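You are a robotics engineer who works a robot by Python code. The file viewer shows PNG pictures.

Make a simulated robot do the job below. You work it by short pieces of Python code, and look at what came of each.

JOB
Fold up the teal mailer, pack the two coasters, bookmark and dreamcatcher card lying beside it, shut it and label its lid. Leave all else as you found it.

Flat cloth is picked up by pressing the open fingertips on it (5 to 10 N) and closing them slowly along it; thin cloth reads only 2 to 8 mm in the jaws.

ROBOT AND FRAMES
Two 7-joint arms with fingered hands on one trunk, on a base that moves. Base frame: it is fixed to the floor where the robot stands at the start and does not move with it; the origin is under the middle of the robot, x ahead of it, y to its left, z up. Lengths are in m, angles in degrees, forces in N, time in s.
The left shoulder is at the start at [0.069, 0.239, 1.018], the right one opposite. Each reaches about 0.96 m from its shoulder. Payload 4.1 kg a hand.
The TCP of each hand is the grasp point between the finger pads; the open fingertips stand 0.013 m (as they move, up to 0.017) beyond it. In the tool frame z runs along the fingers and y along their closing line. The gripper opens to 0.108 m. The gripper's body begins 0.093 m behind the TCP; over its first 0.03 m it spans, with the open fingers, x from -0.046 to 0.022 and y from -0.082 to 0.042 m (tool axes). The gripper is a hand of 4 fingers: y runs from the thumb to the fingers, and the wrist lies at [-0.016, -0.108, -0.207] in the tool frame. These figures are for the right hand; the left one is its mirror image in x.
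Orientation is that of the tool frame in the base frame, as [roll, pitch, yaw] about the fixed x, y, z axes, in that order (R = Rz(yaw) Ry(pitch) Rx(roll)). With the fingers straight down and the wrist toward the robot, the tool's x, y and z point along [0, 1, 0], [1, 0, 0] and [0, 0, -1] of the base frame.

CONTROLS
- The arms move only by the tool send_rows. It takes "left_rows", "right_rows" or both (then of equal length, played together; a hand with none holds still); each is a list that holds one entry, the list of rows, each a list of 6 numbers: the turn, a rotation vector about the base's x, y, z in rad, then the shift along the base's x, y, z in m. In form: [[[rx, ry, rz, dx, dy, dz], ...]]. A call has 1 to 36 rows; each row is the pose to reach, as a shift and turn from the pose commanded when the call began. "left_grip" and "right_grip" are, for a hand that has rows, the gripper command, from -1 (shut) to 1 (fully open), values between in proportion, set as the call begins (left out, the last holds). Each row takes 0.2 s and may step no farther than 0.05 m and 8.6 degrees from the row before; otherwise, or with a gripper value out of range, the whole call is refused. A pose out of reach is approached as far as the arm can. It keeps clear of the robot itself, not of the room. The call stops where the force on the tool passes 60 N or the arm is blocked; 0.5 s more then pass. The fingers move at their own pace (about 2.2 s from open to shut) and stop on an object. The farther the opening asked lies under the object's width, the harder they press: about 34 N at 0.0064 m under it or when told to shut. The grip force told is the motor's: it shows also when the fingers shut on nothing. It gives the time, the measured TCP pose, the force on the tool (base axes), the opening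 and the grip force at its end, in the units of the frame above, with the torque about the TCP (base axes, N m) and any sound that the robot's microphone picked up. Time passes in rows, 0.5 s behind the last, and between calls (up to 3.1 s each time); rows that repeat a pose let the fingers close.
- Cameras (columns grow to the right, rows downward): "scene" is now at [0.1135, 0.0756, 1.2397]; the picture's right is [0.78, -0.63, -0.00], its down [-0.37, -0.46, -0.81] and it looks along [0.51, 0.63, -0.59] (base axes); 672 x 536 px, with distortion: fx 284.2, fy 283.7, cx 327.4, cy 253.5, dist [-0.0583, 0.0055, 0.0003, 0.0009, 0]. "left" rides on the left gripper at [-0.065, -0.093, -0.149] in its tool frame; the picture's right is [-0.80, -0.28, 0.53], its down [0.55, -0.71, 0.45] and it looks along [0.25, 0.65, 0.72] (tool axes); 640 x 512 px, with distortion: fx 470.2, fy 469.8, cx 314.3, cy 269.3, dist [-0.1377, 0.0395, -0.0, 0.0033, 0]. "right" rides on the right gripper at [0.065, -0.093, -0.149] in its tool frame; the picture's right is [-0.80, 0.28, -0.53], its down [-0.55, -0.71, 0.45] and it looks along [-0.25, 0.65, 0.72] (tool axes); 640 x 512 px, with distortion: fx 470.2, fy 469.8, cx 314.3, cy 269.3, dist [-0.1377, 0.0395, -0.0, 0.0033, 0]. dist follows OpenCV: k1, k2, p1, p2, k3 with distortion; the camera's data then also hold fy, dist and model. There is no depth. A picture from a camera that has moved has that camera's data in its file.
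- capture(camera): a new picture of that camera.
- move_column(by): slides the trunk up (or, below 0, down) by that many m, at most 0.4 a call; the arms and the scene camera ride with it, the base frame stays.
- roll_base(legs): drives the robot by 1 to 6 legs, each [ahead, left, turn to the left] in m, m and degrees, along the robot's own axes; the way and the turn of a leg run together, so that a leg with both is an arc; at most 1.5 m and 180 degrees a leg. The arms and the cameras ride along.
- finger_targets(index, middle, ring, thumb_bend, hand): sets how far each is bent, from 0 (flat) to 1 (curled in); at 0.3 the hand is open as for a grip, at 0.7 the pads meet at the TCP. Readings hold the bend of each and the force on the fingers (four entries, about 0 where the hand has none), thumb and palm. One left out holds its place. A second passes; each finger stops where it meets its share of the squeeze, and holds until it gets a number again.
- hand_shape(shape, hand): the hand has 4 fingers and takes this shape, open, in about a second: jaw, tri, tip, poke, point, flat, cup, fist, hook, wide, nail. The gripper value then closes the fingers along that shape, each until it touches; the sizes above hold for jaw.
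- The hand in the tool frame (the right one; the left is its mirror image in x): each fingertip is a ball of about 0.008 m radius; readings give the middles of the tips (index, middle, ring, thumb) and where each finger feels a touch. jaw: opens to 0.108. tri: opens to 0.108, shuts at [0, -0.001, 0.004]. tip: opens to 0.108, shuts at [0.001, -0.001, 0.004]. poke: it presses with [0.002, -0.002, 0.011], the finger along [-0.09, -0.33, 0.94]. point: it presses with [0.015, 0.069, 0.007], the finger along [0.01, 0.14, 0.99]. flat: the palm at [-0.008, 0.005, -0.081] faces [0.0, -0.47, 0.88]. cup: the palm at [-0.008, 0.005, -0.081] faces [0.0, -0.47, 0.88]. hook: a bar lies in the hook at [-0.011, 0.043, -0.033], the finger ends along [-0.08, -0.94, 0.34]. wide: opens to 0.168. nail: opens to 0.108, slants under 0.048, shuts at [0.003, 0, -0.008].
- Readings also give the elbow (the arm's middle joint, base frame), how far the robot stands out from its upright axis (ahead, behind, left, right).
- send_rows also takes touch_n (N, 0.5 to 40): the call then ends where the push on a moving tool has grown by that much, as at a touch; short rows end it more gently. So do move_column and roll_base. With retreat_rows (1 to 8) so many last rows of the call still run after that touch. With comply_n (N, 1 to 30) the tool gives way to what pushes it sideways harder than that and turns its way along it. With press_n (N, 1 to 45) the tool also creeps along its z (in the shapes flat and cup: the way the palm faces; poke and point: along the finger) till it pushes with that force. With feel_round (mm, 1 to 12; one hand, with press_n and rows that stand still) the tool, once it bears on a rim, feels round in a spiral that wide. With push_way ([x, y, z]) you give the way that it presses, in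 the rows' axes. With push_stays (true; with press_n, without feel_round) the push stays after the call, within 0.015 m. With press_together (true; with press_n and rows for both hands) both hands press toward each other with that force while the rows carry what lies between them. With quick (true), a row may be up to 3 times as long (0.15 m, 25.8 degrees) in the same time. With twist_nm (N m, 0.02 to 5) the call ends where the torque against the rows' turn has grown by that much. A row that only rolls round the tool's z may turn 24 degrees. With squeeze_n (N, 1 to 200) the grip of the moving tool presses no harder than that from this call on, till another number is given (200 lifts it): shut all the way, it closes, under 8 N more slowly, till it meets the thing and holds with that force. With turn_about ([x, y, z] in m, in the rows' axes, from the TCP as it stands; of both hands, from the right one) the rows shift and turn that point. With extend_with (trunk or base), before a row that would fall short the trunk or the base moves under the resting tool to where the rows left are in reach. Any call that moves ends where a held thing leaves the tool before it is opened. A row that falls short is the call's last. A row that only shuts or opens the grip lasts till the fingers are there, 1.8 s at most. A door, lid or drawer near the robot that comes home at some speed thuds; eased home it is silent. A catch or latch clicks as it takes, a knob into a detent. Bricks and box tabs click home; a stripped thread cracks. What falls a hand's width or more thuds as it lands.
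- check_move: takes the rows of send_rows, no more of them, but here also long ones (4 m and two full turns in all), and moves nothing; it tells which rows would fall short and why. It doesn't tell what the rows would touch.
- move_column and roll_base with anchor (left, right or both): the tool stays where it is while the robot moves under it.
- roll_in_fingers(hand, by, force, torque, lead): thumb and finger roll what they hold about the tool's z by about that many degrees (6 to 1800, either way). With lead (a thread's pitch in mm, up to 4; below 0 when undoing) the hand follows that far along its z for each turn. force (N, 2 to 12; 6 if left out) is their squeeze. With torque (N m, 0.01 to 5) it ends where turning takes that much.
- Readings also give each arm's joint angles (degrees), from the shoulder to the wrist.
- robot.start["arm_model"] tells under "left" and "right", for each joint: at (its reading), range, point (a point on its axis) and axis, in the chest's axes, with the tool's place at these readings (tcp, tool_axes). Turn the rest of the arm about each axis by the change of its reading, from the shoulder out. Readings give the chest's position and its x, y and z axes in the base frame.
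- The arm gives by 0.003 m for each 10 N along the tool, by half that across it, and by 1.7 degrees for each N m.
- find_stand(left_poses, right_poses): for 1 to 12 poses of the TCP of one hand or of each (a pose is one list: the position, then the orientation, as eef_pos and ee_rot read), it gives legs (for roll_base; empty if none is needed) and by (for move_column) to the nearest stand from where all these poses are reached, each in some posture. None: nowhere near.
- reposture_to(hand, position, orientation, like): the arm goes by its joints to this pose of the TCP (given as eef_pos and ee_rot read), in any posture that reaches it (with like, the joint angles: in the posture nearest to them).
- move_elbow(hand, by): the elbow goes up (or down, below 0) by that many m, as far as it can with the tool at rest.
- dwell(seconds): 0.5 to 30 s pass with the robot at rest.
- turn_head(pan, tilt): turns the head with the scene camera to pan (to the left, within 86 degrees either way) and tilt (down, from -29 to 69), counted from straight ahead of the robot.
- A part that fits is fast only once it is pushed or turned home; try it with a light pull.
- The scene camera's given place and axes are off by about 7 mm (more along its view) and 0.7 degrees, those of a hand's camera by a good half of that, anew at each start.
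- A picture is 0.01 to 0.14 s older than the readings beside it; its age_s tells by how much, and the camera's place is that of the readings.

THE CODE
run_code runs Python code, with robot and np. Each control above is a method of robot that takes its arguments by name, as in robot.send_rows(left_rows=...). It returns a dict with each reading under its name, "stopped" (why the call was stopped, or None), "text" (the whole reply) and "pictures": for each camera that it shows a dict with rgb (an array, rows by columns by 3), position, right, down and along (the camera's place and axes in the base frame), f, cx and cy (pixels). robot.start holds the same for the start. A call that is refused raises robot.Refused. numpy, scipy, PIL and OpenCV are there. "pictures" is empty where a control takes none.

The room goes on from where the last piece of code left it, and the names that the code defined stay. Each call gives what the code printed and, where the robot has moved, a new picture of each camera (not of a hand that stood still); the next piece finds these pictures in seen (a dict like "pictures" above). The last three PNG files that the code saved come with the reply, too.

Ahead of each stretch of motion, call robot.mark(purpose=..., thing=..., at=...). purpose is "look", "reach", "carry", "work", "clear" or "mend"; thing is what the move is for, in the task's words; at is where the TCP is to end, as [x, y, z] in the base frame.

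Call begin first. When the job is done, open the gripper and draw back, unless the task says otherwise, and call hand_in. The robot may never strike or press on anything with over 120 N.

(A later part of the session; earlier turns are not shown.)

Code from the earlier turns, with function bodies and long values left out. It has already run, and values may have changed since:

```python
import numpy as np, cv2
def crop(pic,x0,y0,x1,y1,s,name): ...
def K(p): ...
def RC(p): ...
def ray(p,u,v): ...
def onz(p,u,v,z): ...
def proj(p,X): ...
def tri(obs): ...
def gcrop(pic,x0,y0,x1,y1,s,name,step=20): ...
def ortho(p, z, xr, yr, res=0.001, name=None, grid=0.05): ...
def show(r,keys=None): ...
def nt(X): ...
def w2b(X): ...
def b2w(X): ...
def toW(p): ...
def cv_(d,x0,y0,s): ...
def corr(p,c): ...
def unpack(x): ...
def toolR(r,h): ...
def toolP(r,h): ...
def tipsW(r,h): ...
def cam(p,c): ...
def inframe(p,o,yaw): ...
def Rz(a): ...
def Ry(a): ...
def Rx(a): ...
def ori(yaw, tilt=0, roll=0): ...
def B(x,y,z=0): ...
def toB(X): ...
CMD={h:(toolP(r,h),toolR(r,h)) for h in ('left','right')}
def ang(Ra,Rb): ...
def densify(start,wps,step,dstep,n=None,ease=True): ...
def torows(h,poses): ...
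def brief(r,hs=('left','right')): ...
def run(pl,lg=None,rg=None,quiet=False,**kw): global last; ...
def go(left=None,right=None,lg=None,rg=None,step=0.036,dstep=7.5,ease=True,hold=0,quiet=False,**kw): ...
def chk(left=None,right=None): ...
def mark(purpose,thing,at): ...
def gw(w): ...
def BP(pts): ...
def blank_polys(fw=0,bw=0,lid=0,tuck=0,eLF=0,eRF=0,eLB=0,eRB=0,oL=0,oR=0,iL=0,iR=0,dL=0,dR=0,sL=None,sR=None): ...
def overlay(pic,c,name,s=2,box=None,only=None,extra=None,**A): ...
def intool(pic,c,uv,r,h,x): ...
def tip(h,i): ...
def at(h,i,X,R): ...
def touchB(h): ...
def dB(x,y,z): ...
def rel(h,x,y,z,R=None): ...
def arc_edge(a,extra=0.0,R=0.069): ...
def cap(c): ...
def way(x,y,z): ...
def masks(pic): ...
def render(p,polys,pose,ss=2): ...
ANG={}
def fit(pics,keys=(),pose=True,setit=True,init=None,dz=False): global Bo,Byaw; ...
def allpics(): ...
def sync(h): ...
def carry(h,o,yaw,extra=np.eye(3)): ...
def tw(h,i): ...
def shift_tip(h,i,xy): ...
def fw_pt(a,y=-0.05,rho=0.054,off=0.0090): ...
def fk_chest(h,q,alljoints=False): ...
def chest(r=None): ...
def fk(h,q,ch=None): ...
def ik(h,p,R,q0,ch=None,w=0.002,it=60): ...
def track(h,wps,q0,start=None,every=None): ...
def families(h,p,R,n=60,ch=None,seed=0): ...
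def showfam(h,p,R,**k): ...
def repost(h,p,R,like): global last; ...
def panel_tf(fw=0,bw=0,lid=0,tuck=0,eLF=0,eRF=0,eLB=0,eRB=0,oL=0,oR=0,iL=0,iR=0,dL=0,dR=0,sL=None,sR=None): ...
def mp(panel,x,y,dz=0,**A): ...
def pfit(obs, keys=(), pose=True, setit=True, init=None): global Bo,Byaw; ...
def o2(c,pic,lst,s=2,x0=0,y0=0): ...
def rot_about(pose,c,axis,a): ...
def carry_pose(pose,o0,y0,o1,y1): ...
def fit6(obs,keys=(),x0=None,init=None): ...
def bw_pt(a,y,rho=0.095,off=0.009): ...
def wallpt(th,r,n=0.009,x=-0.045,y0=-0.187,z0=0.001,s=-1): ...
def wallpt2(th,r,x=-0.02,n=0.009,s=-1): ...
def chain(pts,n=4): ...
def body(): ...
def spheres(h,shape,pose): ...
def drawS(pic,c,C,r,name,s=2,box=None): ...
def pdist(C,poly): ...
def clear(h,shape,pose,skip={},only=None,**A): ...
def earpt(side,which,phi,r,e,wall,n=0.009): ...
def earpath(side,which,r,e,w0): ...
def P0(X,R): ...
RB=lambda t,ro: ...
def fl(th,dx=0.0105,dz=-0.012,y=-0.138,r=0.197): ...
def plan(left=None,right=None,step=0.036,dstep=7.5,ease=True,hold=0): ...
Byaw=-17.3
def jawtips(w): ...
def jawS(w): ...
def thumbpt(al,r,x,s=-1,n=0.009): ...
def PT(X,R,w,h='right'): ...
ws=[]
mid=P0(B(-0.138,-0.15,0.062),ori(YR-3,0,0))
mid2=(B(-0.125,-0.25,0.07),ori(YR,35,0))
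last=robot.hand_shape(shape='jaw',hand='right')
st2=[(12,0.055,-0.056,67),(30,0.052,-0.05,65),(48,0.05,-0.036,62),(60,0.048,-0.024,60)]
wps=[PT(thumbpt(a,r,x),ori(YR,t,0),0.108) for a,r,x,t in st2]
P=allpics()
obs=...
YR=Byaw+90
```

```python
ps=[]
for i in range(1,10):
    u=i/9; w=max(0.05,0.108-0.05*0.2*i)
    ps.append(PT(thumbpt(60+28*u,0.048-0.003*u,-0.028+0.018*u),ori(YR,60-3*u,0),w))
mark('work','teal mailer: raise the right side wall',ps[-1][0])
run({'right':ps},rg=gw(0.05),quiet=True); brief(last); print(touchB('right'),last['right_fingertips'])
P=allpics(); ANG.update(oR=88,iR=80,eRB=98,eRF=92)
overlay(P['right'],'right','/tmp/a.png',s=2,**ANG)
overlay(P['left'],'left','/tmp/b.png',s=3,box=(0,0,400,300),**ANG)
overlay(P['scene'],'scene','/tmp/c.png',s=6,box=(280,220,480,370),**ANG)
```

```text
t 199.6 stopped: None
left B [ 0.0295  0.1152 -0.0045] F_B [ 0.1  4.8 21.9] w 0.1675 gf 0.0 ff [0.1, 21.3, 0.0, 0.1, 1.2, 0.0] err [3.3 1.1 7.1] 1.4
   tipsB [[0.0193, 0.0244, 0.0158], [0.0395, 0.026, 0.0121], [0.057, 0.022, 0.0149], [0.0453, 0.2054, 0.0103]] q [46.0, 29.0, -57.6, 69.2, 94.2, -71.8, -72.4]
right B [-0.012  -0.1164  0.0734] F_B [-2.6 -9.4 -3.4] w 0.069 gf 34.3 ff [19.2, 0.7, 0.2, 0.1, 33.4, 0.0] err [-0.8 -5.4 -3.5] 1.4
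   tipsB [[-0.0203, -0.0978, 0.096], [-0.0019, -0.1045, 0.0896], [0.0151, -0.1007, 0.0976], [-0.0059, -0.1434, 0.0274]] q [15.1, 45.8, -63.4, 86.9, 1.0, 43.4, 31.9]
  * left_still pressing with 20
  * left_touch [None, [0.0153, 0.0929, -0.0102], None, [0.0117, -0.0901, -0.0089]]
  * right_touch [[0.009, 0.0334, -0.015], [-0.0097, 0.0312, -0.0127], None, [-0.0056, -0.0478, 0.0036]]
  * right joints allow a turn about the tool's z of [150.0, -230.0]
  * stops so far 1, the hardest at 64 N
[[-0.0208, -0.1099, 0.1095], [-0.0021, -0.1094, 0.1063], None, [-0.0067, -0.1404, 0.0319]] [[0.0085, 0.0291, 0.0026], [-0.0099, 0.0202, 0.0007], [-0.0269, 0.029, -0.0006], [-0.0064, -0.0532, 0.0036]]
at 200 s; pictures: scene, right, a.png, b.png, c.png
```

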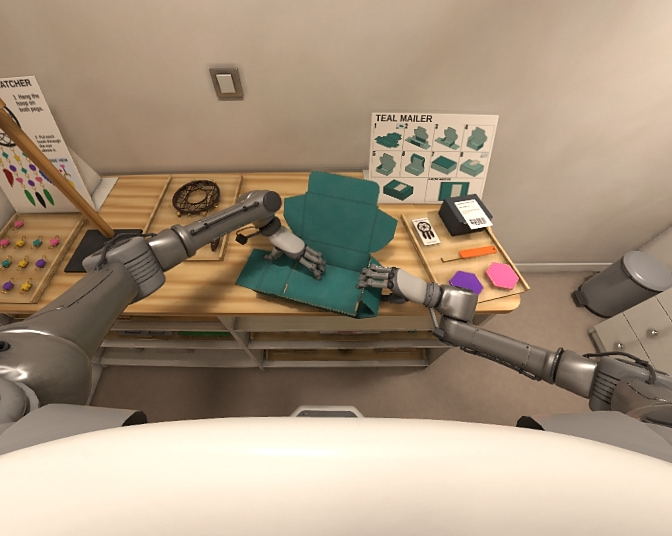

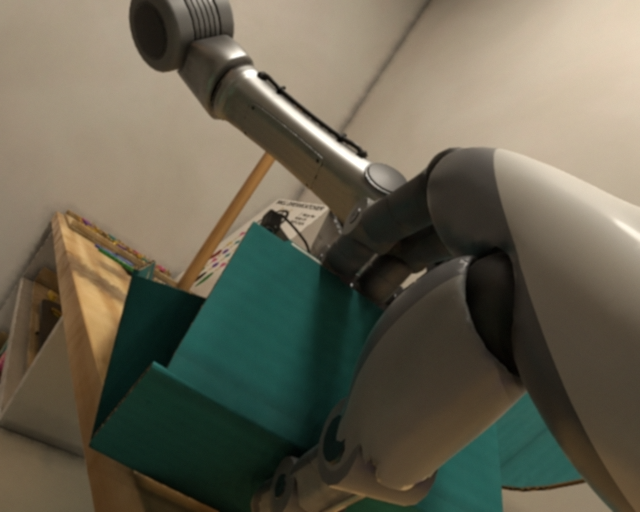

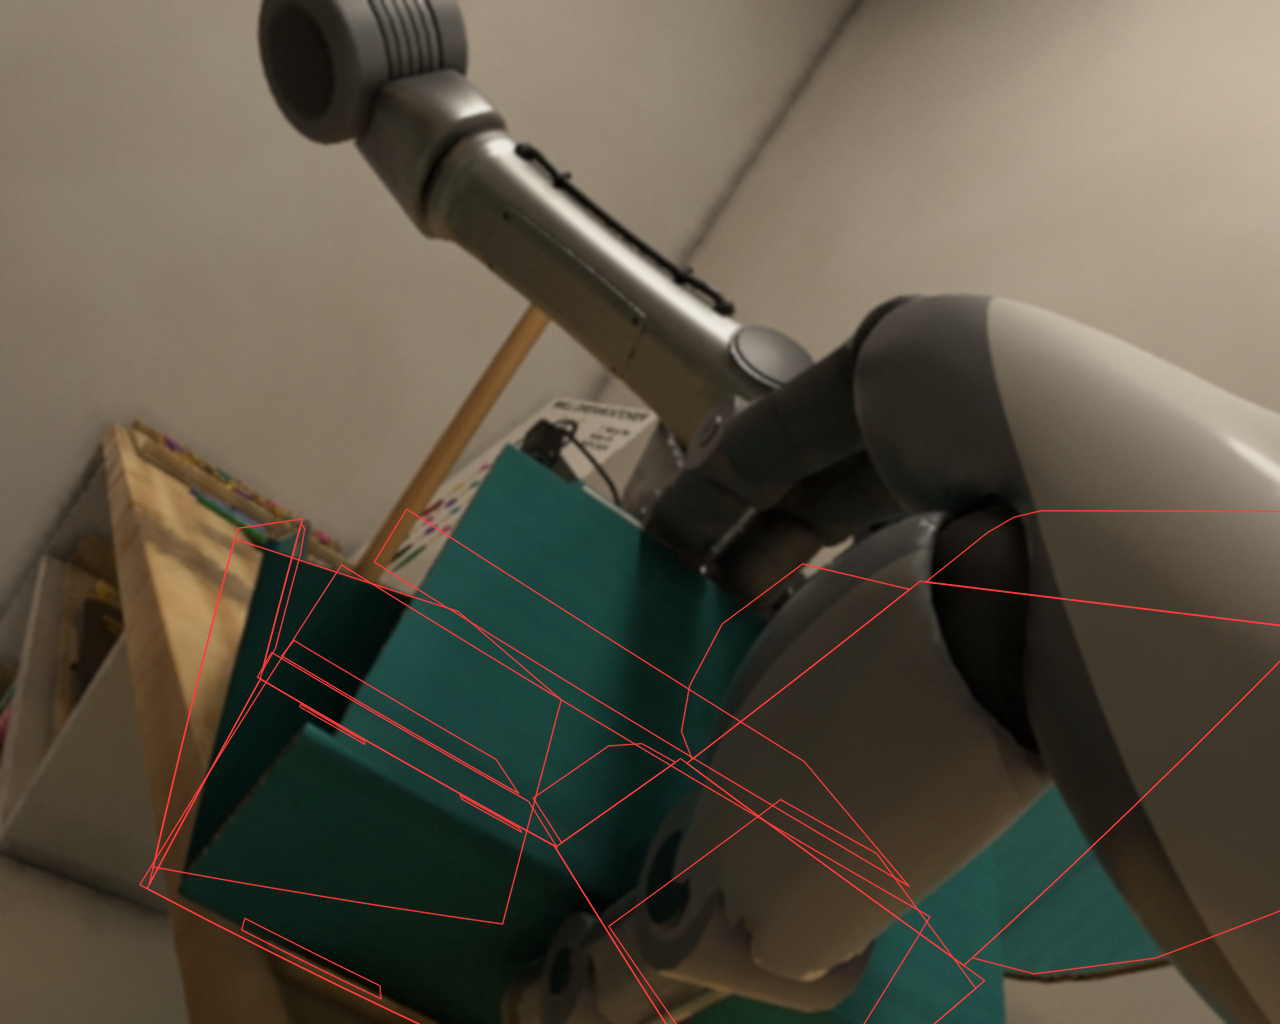

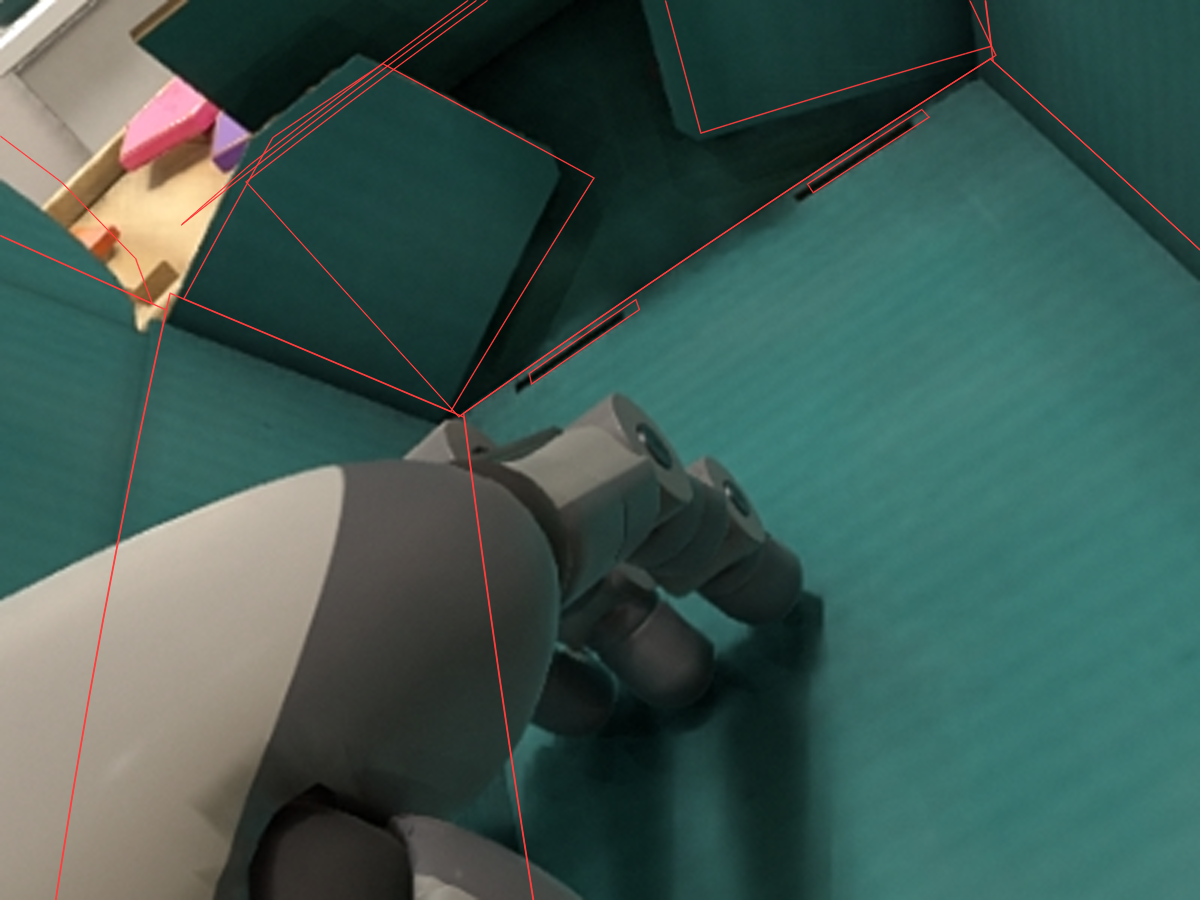

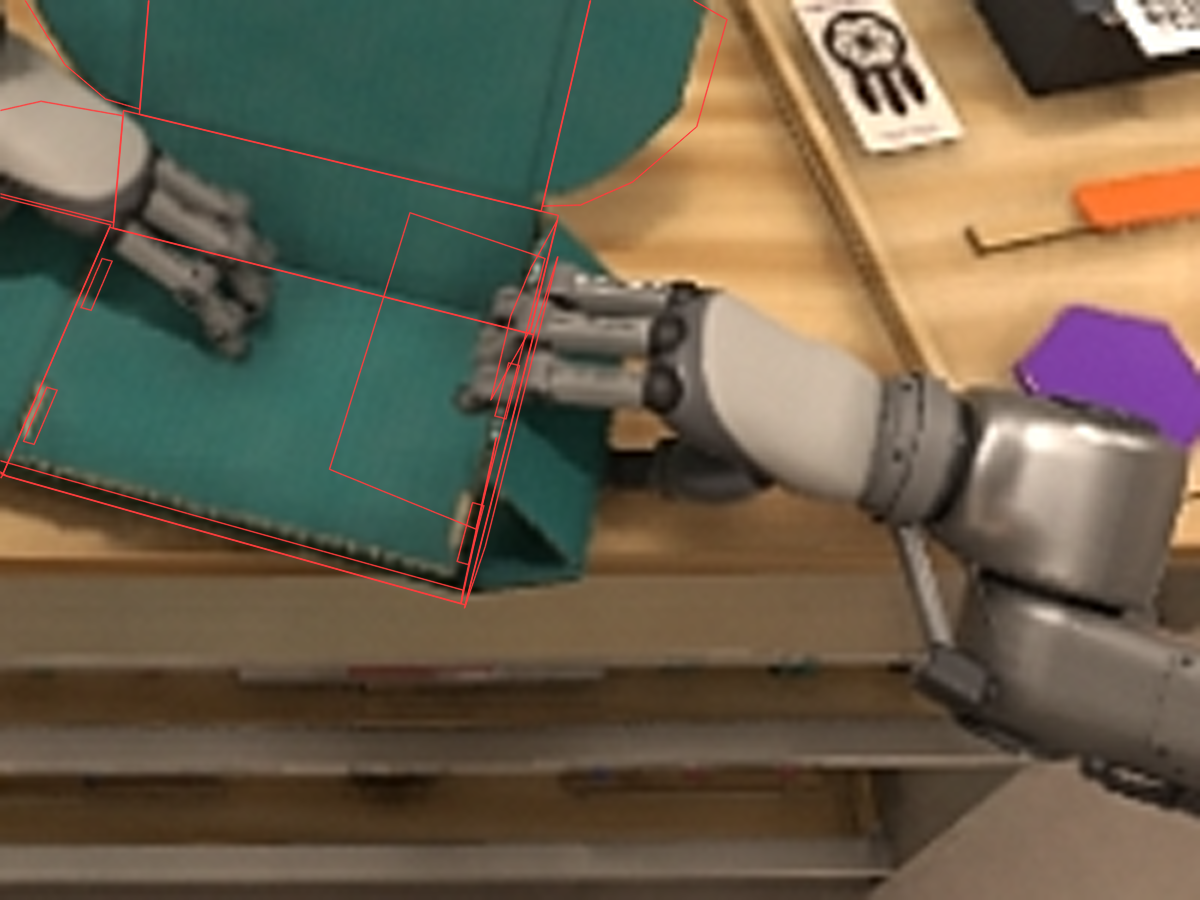

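```python
obs=o2('left',P['left'],[('base',(-0.055,-0.106),(912,125)),('base',(-0.024,-0.106),(797,198)),('base',(0.024,-0.106),(622,316)),('base',(0.055,-0.106),(517,391)),('iR',(0.0685,-0.2565),(132,36)),('eBR',(0.126,-0.18),(360,55)),('bw',(0.1445,-0.111),(156,320))],s=3)
obs+=o2('right',P['right'],[('iR',(-0.0685,-0.2565),(507,447)),('oR',(-0.076,-0.1835),(306,726)),('fw',(-0.1435,-0.111),(264,550)),('oR',(-0.076,-0.113),(180,890))])
pfit(obs,keys=('fw','bw','iR','oR','eRB'),init=dict(sR=55,oR=55)); YL=Byaw-90;YR=Byaw+90
wps=[PT(thumbpt(a,r,x),ori(YR,t,0),0.108) for a,r,x,t in [(62,0.046,-0.012,57),(75,0.046,-0.01,56),(87,0.046,-0.008,55)]]
mark('mend','teal mailer: raise the right side wall',wps[-1][0])
pl=plan(right=wps,step=0.007); pl['right']=[CMD['right']]*3+pl['right']
run(pl,rg=1,quiet=True); brief(last); print(touchB('right'),last['right_fingertips'])
P=allpics(); ANG.update(oR=87,iR=80,eRB=98,eRF=92)
overlay(P['right'],'right','/tmp/a.png',s=2,**ANG)
overlay(P['left'],'left','/tmp/b.png',s=3,box=(0,0,400,300),**ANG)
overlay(P['scene'],'scene','/tmp/c.png',s=6,box=(280,220,480,370),**ANG)
```

```text
pfit [  0.5279   0.4579 -15.0231] {'fw': (73.2, 0.9), 'bw': (64.0, 0.6), 'iR': (87.0, 0.8), 'oR': (46.3, 0.9), 'eRB': (84.0, 5.1)} res [-0.3 -0.2  0.7  0.3 -0.5  0.9  0.7 -0.3  0.5  0.5 -0.5  1.  -0.5 -0.1  1.1 -0.2 -0.1  0.4 -1.5 -0.2 -0.  -0.1 -0.2  1.5 -0.7  0.5  1.1  1.1 -0.2  0.3 -2.3
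  1.6  1.8]
t 204.7 stopped: None
left B [ 0.0299  0.1133 -0.0063] F_B [ 0.5  1.6 19.3] w 0.1676 gf 0.1 ff [0.0, 16.8, 0.1, 0.0, 3.0, 0.0] err [4.3 0.2 5.3] 1.1
   tipsB [[0.0177, 0.0225, 0.0128], [0.0371, 0.0191, 0.0114], [0.0553, 0.0193, 0.0118], [0.0477, 0.2029, 0.0097]] q [46.1, 28.7, -58.0, 69.2, 93.5, -71.8, -71.7]
right B [-0.015  -0.0935  0.099 ] F_B [-1.6 -2.2 -0.9] w 0.1022 gf 0.1 ff [0.0, 0.1, 0.0, 0.0, 3.0, 0.0] err [-0.5 -2.   1.1] 0.5
   tipsB [[-0.024, -0.0549, 0.1478], [-0.0043, -0.0559, 0.1471], [0.0124, -0.058, 0.1497], [-0.0079, -0.1278, 0.0485]] q [17.4, 45.9, -63.6, 90.6, 0.2, 39.2, 34.6]
  * left_still pressing with 20
  * left_touch [None, [0.0137, 0.0981, -0.0136], None, [0.012, -0.0912, -0.0099]]
  * right_touch [None, None, None, [-0.0072, -0.0557, 0.0067]]
  * right joints allow a turn about the tool's z of [150.0, -230.0]
  * stops so far 1, the hardest at 64 N
[None, None, None, [-0.0082, -0.1198, 0.0494]] [[0.0095, 0.062, 0.0039], [-0.0102, 0.061, 0.0034], [-0.0269, 0.0621, 0.0002], [-0.0075, -0.061, 0.0007]]
at 205 s; pictures: scene, right, a.png, b.png, c.png
```

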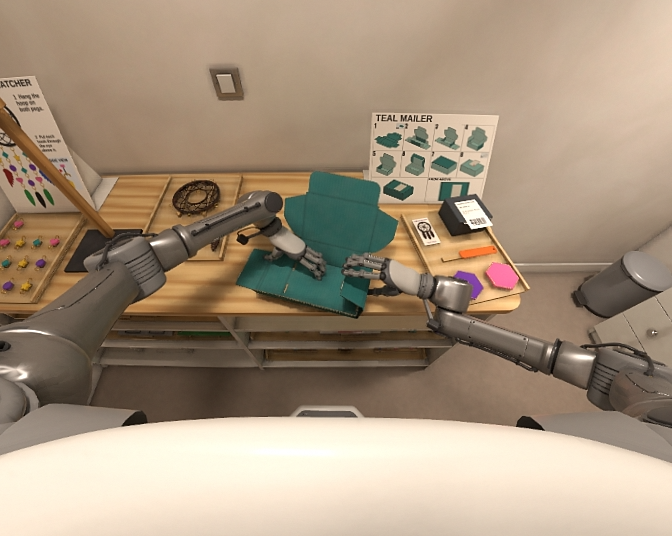

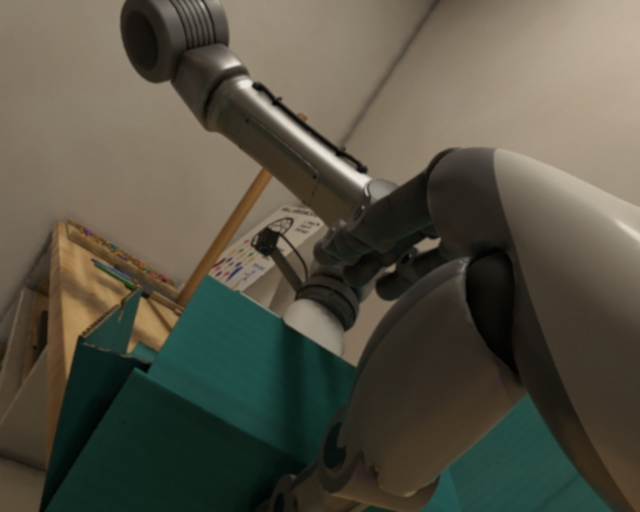

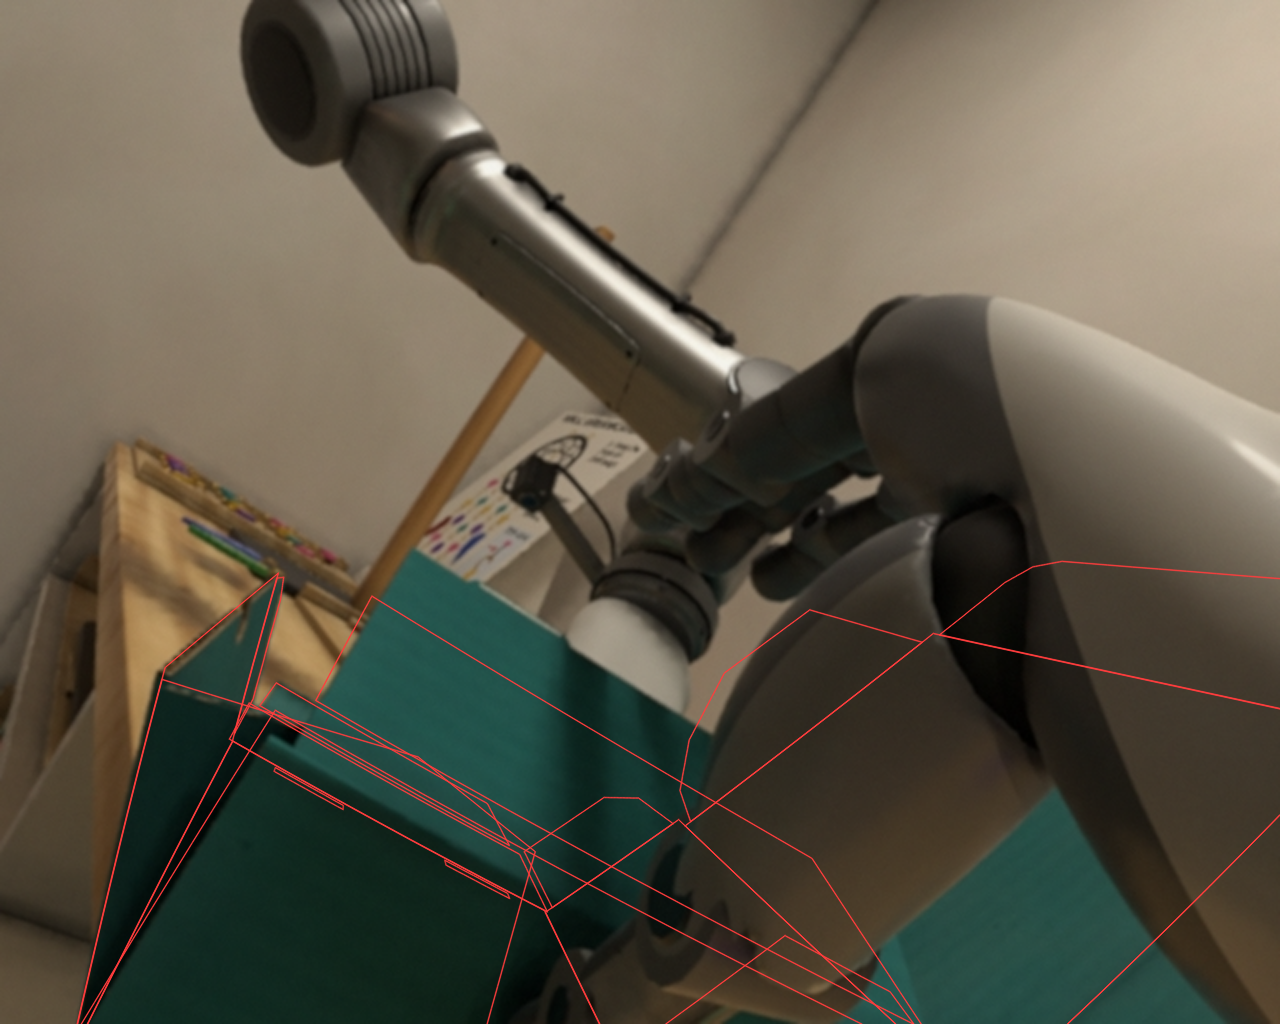

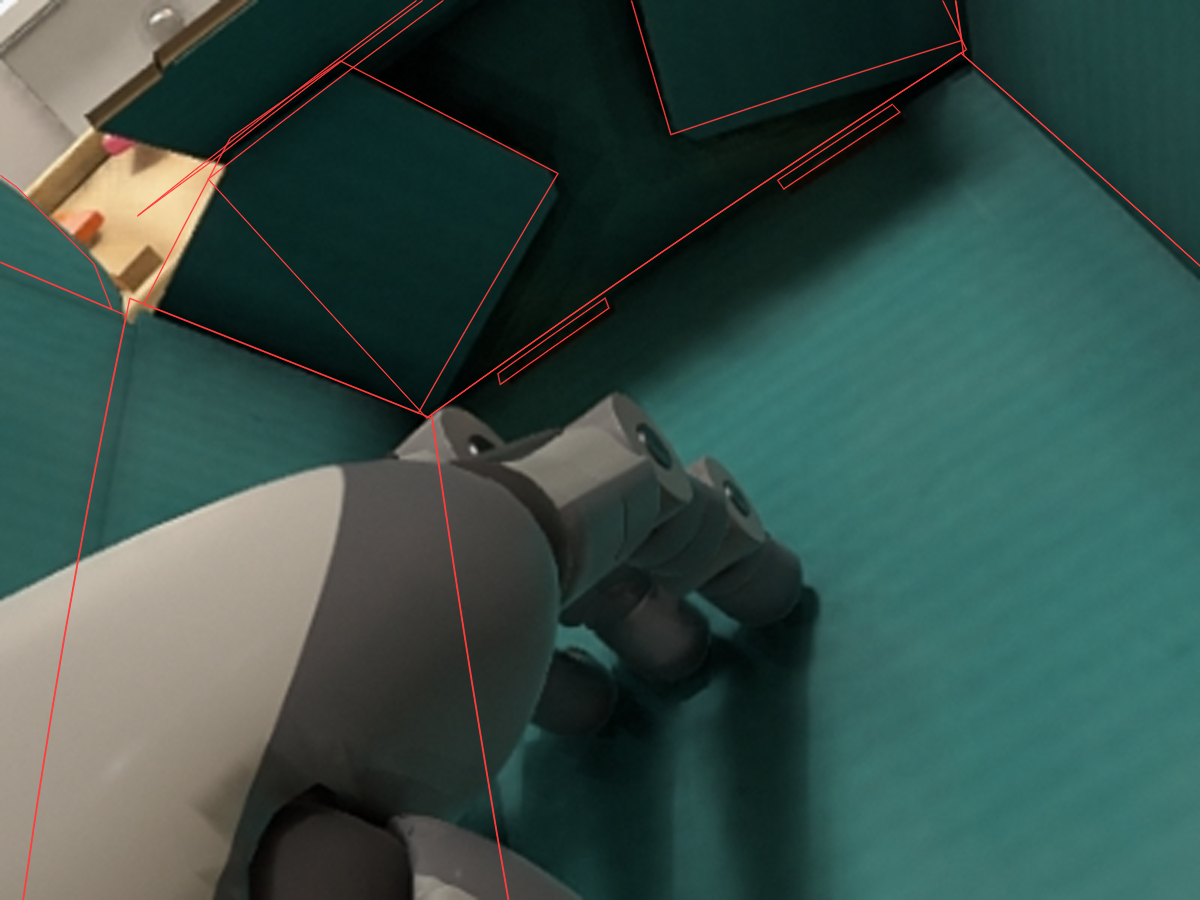

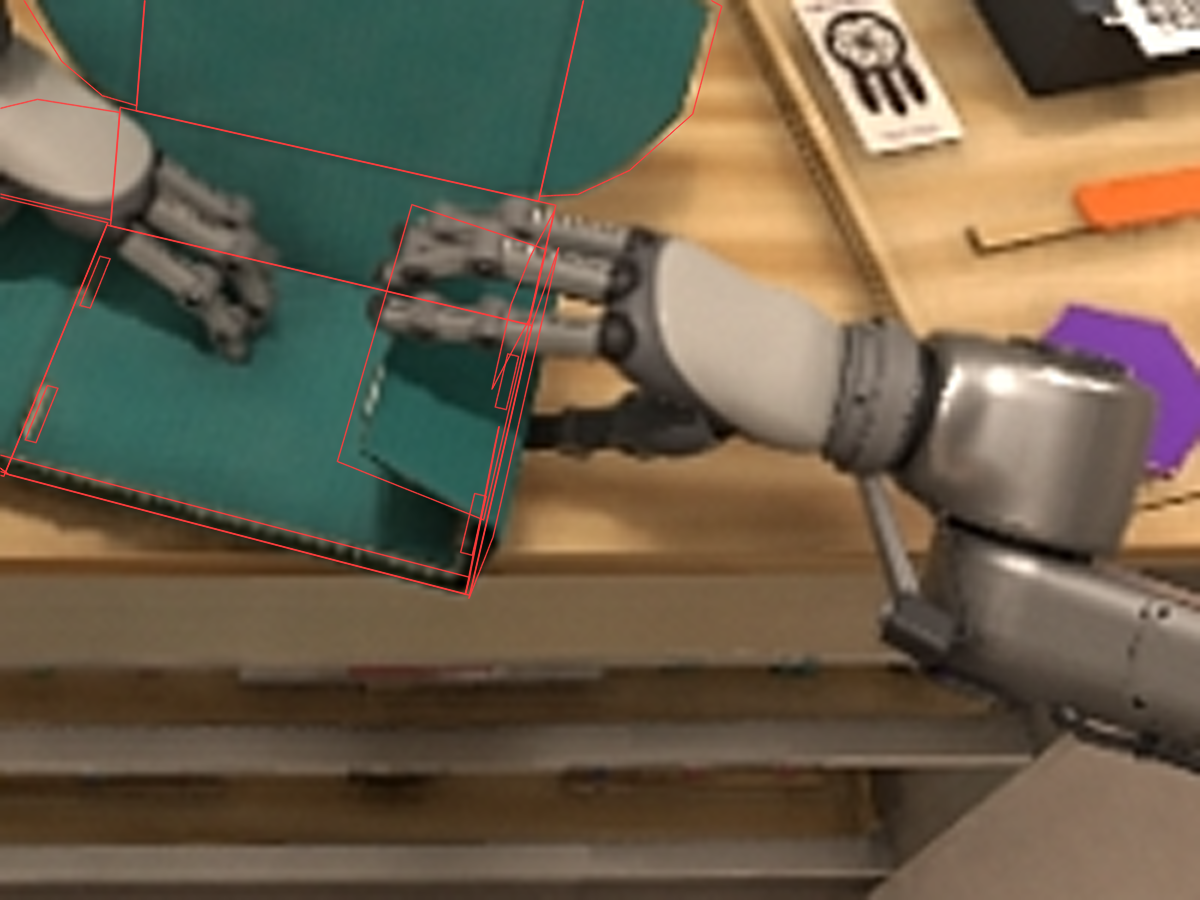

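```python
obs=o2('left',P['left'],[('iR',(0.0685,-0.2565),(90,122)),('iR',(0.055,-0.2565),(160,72)),('eBR',(0.126,-0.18),(345,65)),('bw',(0.1445,-0.111),(135,320)),('base',(-0.0745,-0.111),(971,71))],s=3)
obs+=o2('right',P['right'],[('iR',(-0.0685,-0.2565),(415,549)),('oR',(-0.076,-0.1835),(270,738)),('fw',(-0.1435,-0.111),(160,674)),('fw',(-0.1435,0.111),(279,574))])
obs+=o2('scene',P['scene'],[('base',(-0.0395,0.107),(40,413)),('base',(0.0395,0.107),(96,281)),('dR',(0.263,-0.1625),(716,8))],s=6,x0=280,y0=220)
pfit(obs,keys=('fw','bw','iR','oR','eRB'),init=dict(sR=55,oR=82)); YL=Byaw-90;YR=Byaw+90
print(toB(tw('right',3)),touchB('right'))
X=tw('right',3)+dB(0,0.006,-0.001)
R=ori(YR,52,0); wp=(X-R@tip('right',3),R)
mark('work','teal mailer: roll the right inner wall over',wp[0])
go(right=[wp],step=0.003,ease=False,hold=8,rg=gw(0.03),squeeze_n=4,quiet=True); brief(last); print(touchB('right'),last['right_fingertips'])
P=allpics(); ANG.update(oR=90,iR=85)
overlay(P['right'],'right','/tmp/a.png',s=2,only=('fw','oR','iR','eFR'),**ANG)
overlay(P['left'],'left','/tmp/b.png',s=3,box=(0,0,400,300),only=('fw','bw','iR','eFR','eBR'),**ANG)
overlay(P['scene'],'scene','/tmp/c.png',s=5,box=(220,150,460,350),**ANG)
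```

```text
pfit [  0.5292   0.4604 -15.1225] {'fw': (72.5, 0.8), 'bw': (64.0, 0.6), 'iR': (79.0, 1.4), 'oR': (75.6, 1.4), 'eRB': (97.1, 2.3)} res [-0.6 -0.1  0.2 -1.4 -0.2  1.5 -0.9 -0.1  0.8 -3.3 -0.1 -1.2 -2.3  1.1 -0.  -1.8  0.6  0.9 -0.5  0.4  0.8  1.7 -0.3  0.1  0.3 -0.   0.5  0.8 -0.7  0.3  1.4
 -0.6  0.8 -0.1 -1.1  0.2]
[-0.0083 -0.1305  0.0485] [None, None, None, [-0.0086, -0.1225, 0.0494]]
t 207.4 stopped: None
left B [ 0.0287  0.1099 -0.0059] F_B [ 0.9 -0.4 20.3] w 0.1675 gf 0.1 ff [0.0, 18.3, 0.0, 0.1, 2.5, 0.1] err [ 3.7 -0.4  5.7] 1.1
   tipsB [[0.0167, 0.0192, 0.0137], [0.0365, 0.0172, 0.0111], [0.0544, 0.016, 0.0127], [0.0463, 0.1997, 0.0097]] q [46.1, 28.8, -57.9, 69.3, 93.7, -71.8, -71.9]
right B [-0.015  -0.0901  0.0967] F_B [ 0.1 -1.8 -2.3] w 0.0677 gf 3.7 ff [0.0, 0.0, 0.1, 0.0, 2.8, 0.1] err [ 0.1 -2.7  0.7] 0.3
   tipsB [[-0.0236, -0.0715, 0.1134], [-0.0052, -0.0731, 0.1134], [0.0117, -0.0773, 0.1128], [-0.0089, -0.1241, 0.0496]] q [18.6, 46.5, -64.7, 92.5, -1.0, 34.7, 35.9]
  * left_mean force [0.45, -0.23, 20.86]
  * left_still pressing with 20
  * left_touch [None, [0.0136, 0.0964, -0.0114], None, [0.0117, -0.0907, -0.0092]]
  * right_mean force [-0.27, -3.24, -0.54]
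  * right_touch [None, None, None, [-0.0066, -0.0541, 0.0083]]
  * right joints allow a turn about the tool's z of [140.0, -230.0]
  * stops so far 1, the hardest at 64 N
[None, None, None, [-0.0087, -0.1169, 0.0489]] [[0.0087, 0.0245, 0.0043], [-0.0097, 0.0236, 0.0031], [-0.0267, 0.0206, 0.0002], [-0.0064, -0.058, 0.0022]]
at 208 s; pictures: scene, right, a.png, b.png, c.png
```

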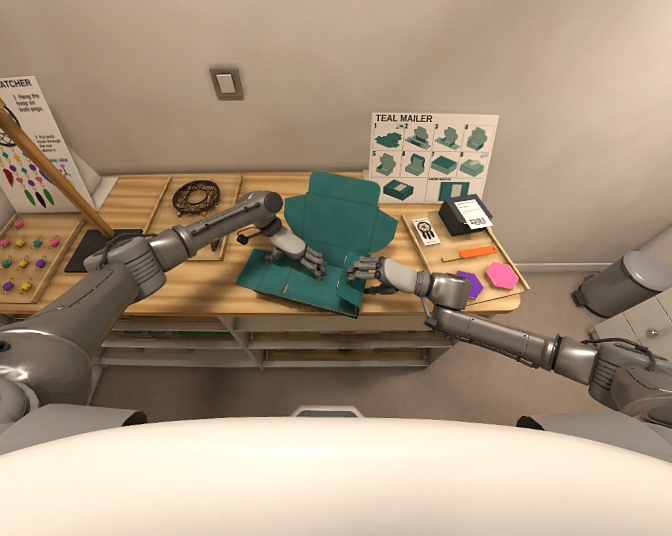

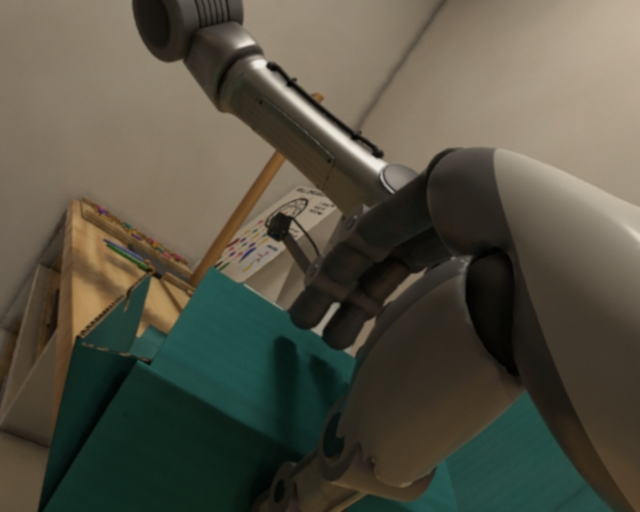

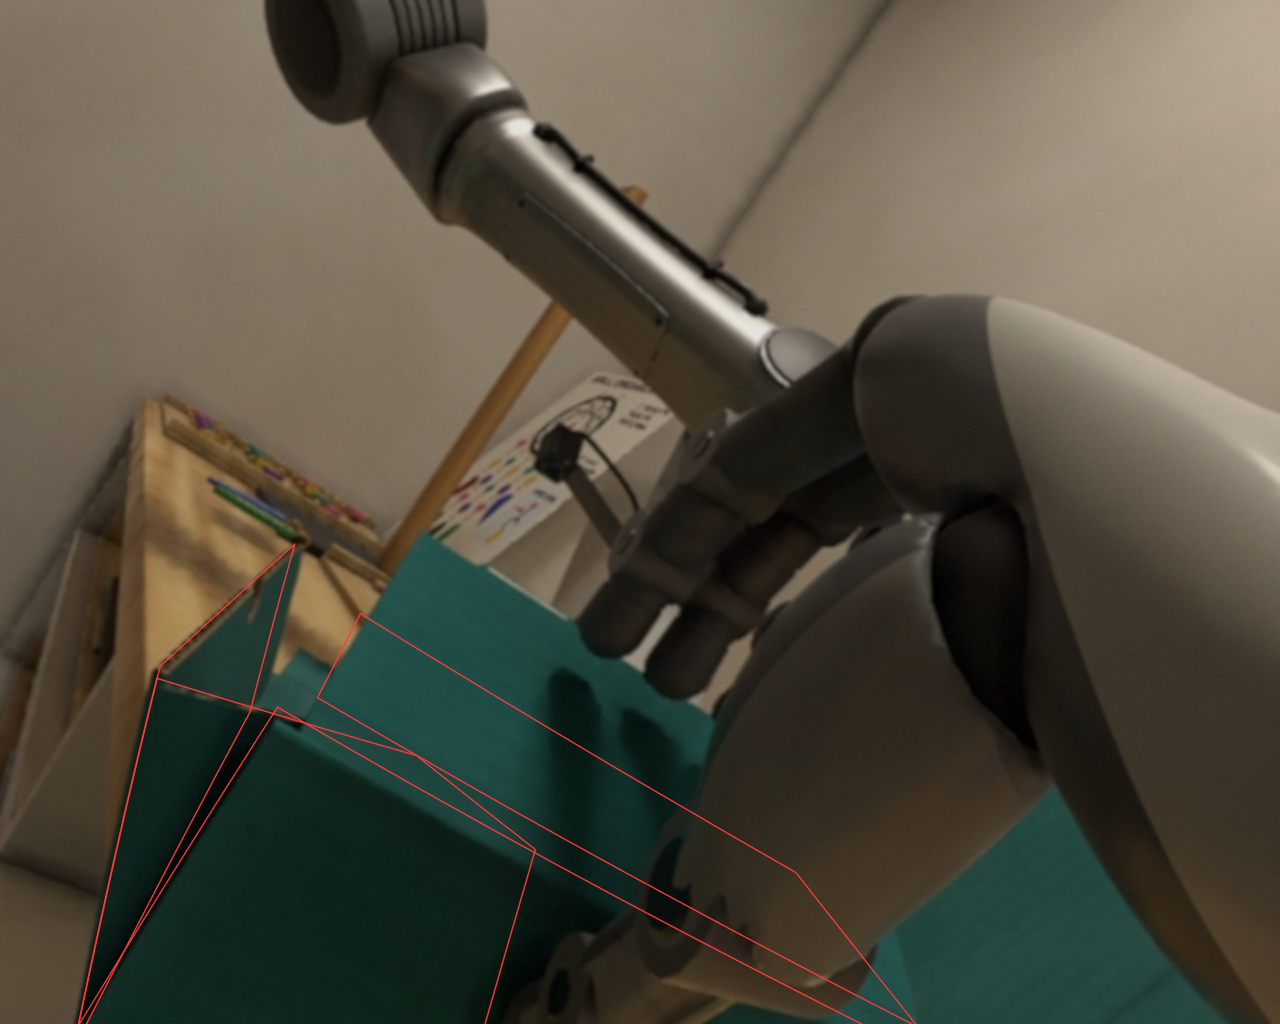

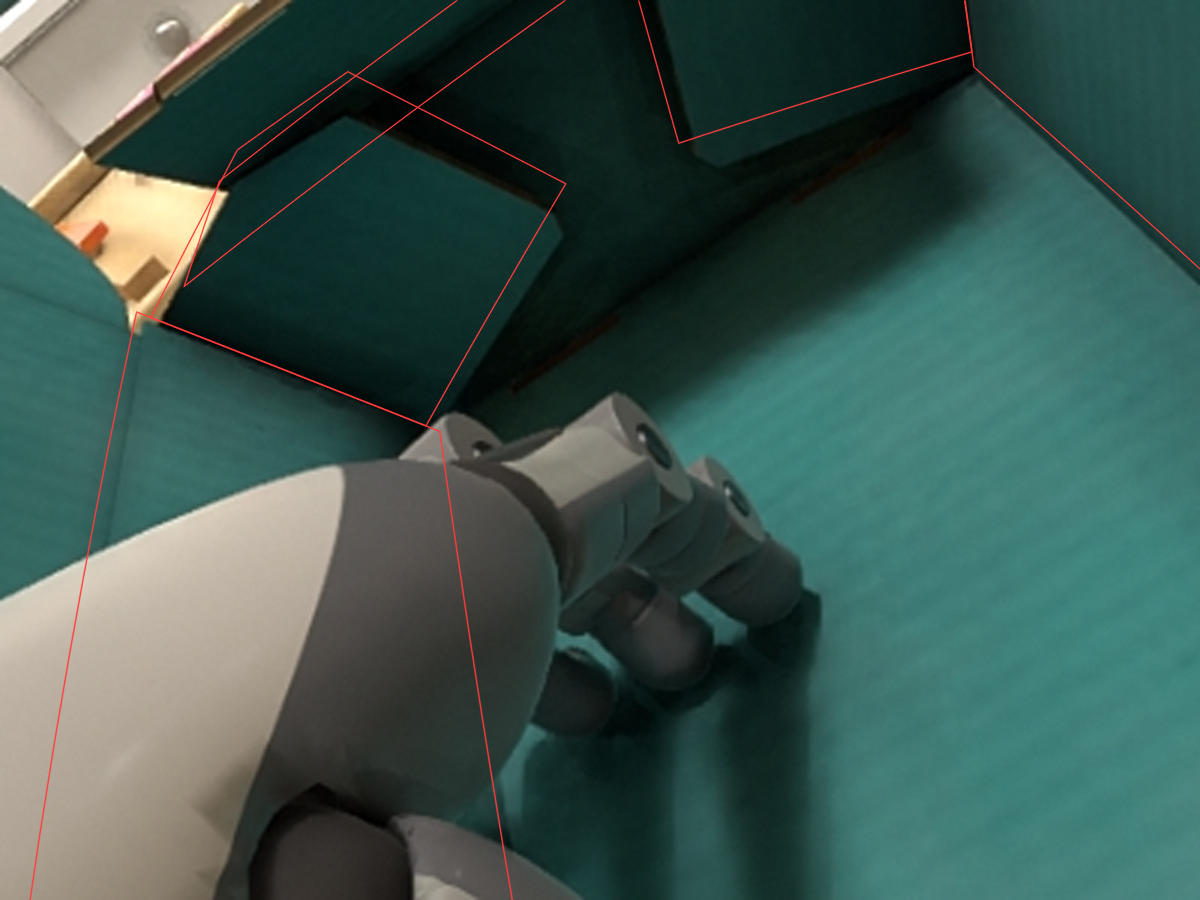

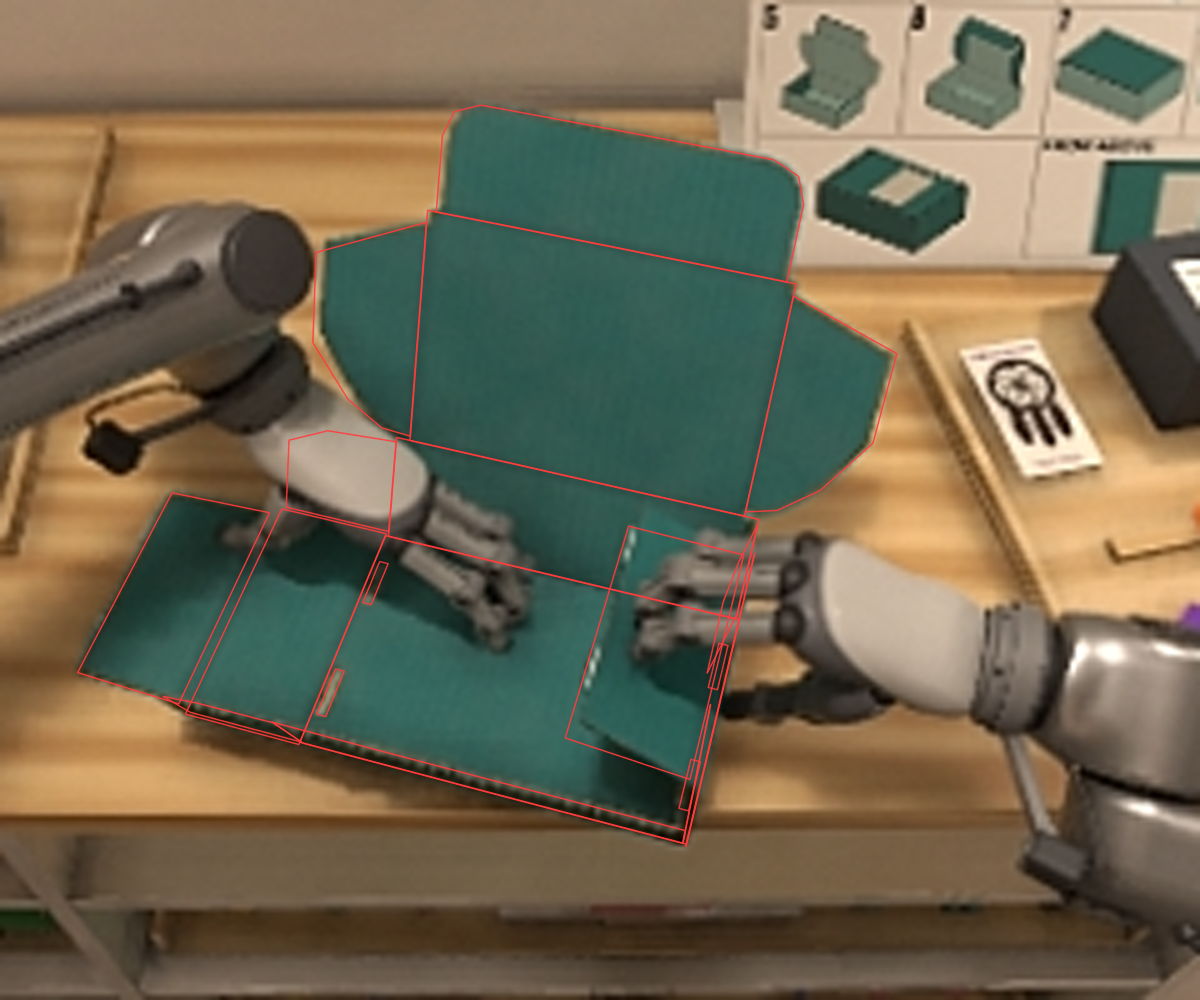

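```python
R=ori(YR,49,0); wp=PT(B(-0.008,-0.121,0.047),R,0.03)
print(toB(wp[0]+R@np.array([-0.01,0.0236,0.004])))
mark('work','teal mailer: roll the right inner wall over',wp[0])
go(right=[wp],step=0.004,ease=False,hold=2,rg=gw(0.03),squeeze_n=6,quiet=True); brief(last); print(touchB('right'),last['right_fingertips'])
P=allpics(); ANG.update(oR=90,iR=85,eRB=108,eRF=104)
overlay(P['right'],'right','/tmp/a.png',s=2,only=('fw','oR','iR','eFR'),**ANG)
overlay(P['left'],'left','/tmp/b.png',s=3,box=(0,0,400,300),only=('fw','bw','iR','eFR','eBR'),**ANG)
overlay(P['scene'],'scene','/tmp/c.png',s=5,box=(220,150,460,350),**ANG)
```

```text
[ 0.0008 -0.0913  0.0835]
t 211.0 stopped: None
left B [ 0.0285  0.1097 -0.0057] F_B [ 2.4 -2.  19.8] w 0.1671 gf 0.0 ff [0.1, 17.6, 0.1, 0.1, 2.4, 0.1] err [ 3.4 -0.5  5.9] 1.2
   tipsB [[0.0167, 0.019, 0.0139], [0.0364, 0.017, 0.0113], [0.0543, 0.0159, 0.0129], [0.0453, 0.1995, 0.0103]] q [46.1, 28.6, -57.9, 69.1, 93.7, -71.7, -71.9]
right B [-0.01   -0.111   0.0748] F_B [-1.1  2.2 14.5] w 0.0301 gf 0.1 ff [3.3, 6.4, 3.9, 0.0, 0.1, 0.0] err [-1.  -0.9  6.5] 1.2
   tipsB [[-0.0189, -0.0982, 0.0833], [-0.0005, -0.0935, 0.0863], [0.0171, -0.1024, 0.0829], [-0.0071, -0.1306, 0.0456]] q [18.9, 47.3, -66.0, 88.7, -1.2, 37.7, 35.7]
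  * left_mean force [1.67, -1.31, 20.55]
  * left_still pressing with 20
  * left_touch [None, [0.0141, 0.0955, -0.0114], None, [0.0111, -0.0893, -0.0103]]
  * right_mean force [-0.79, 0.59, 9.86]
  * right_touch [[0.0119, 0.0151, 0.0131], [-0.0093, 0.0182, 0.0153], [-0.0304, 0.012, 0.0107], None]
  * right joints allow a turn about the tool's z of [150.0, -230.0]
  * stops so far 1, the hardest at 64 N
[[-0.0219, -0.0913, 0.078], [-0.0007, -0.0876, 0.079], [0.0204, -0.095, 0.0772], None] [[0.0089, 0.0147, 0.0044], [-0.0095, 0.02, 0.006], [-0.0271, 0.0117, 0.0014], [-0.0028, -0.035, 0.0036]]
at 211 s; pictures: scene, right, a.png, b.png, c.png
```

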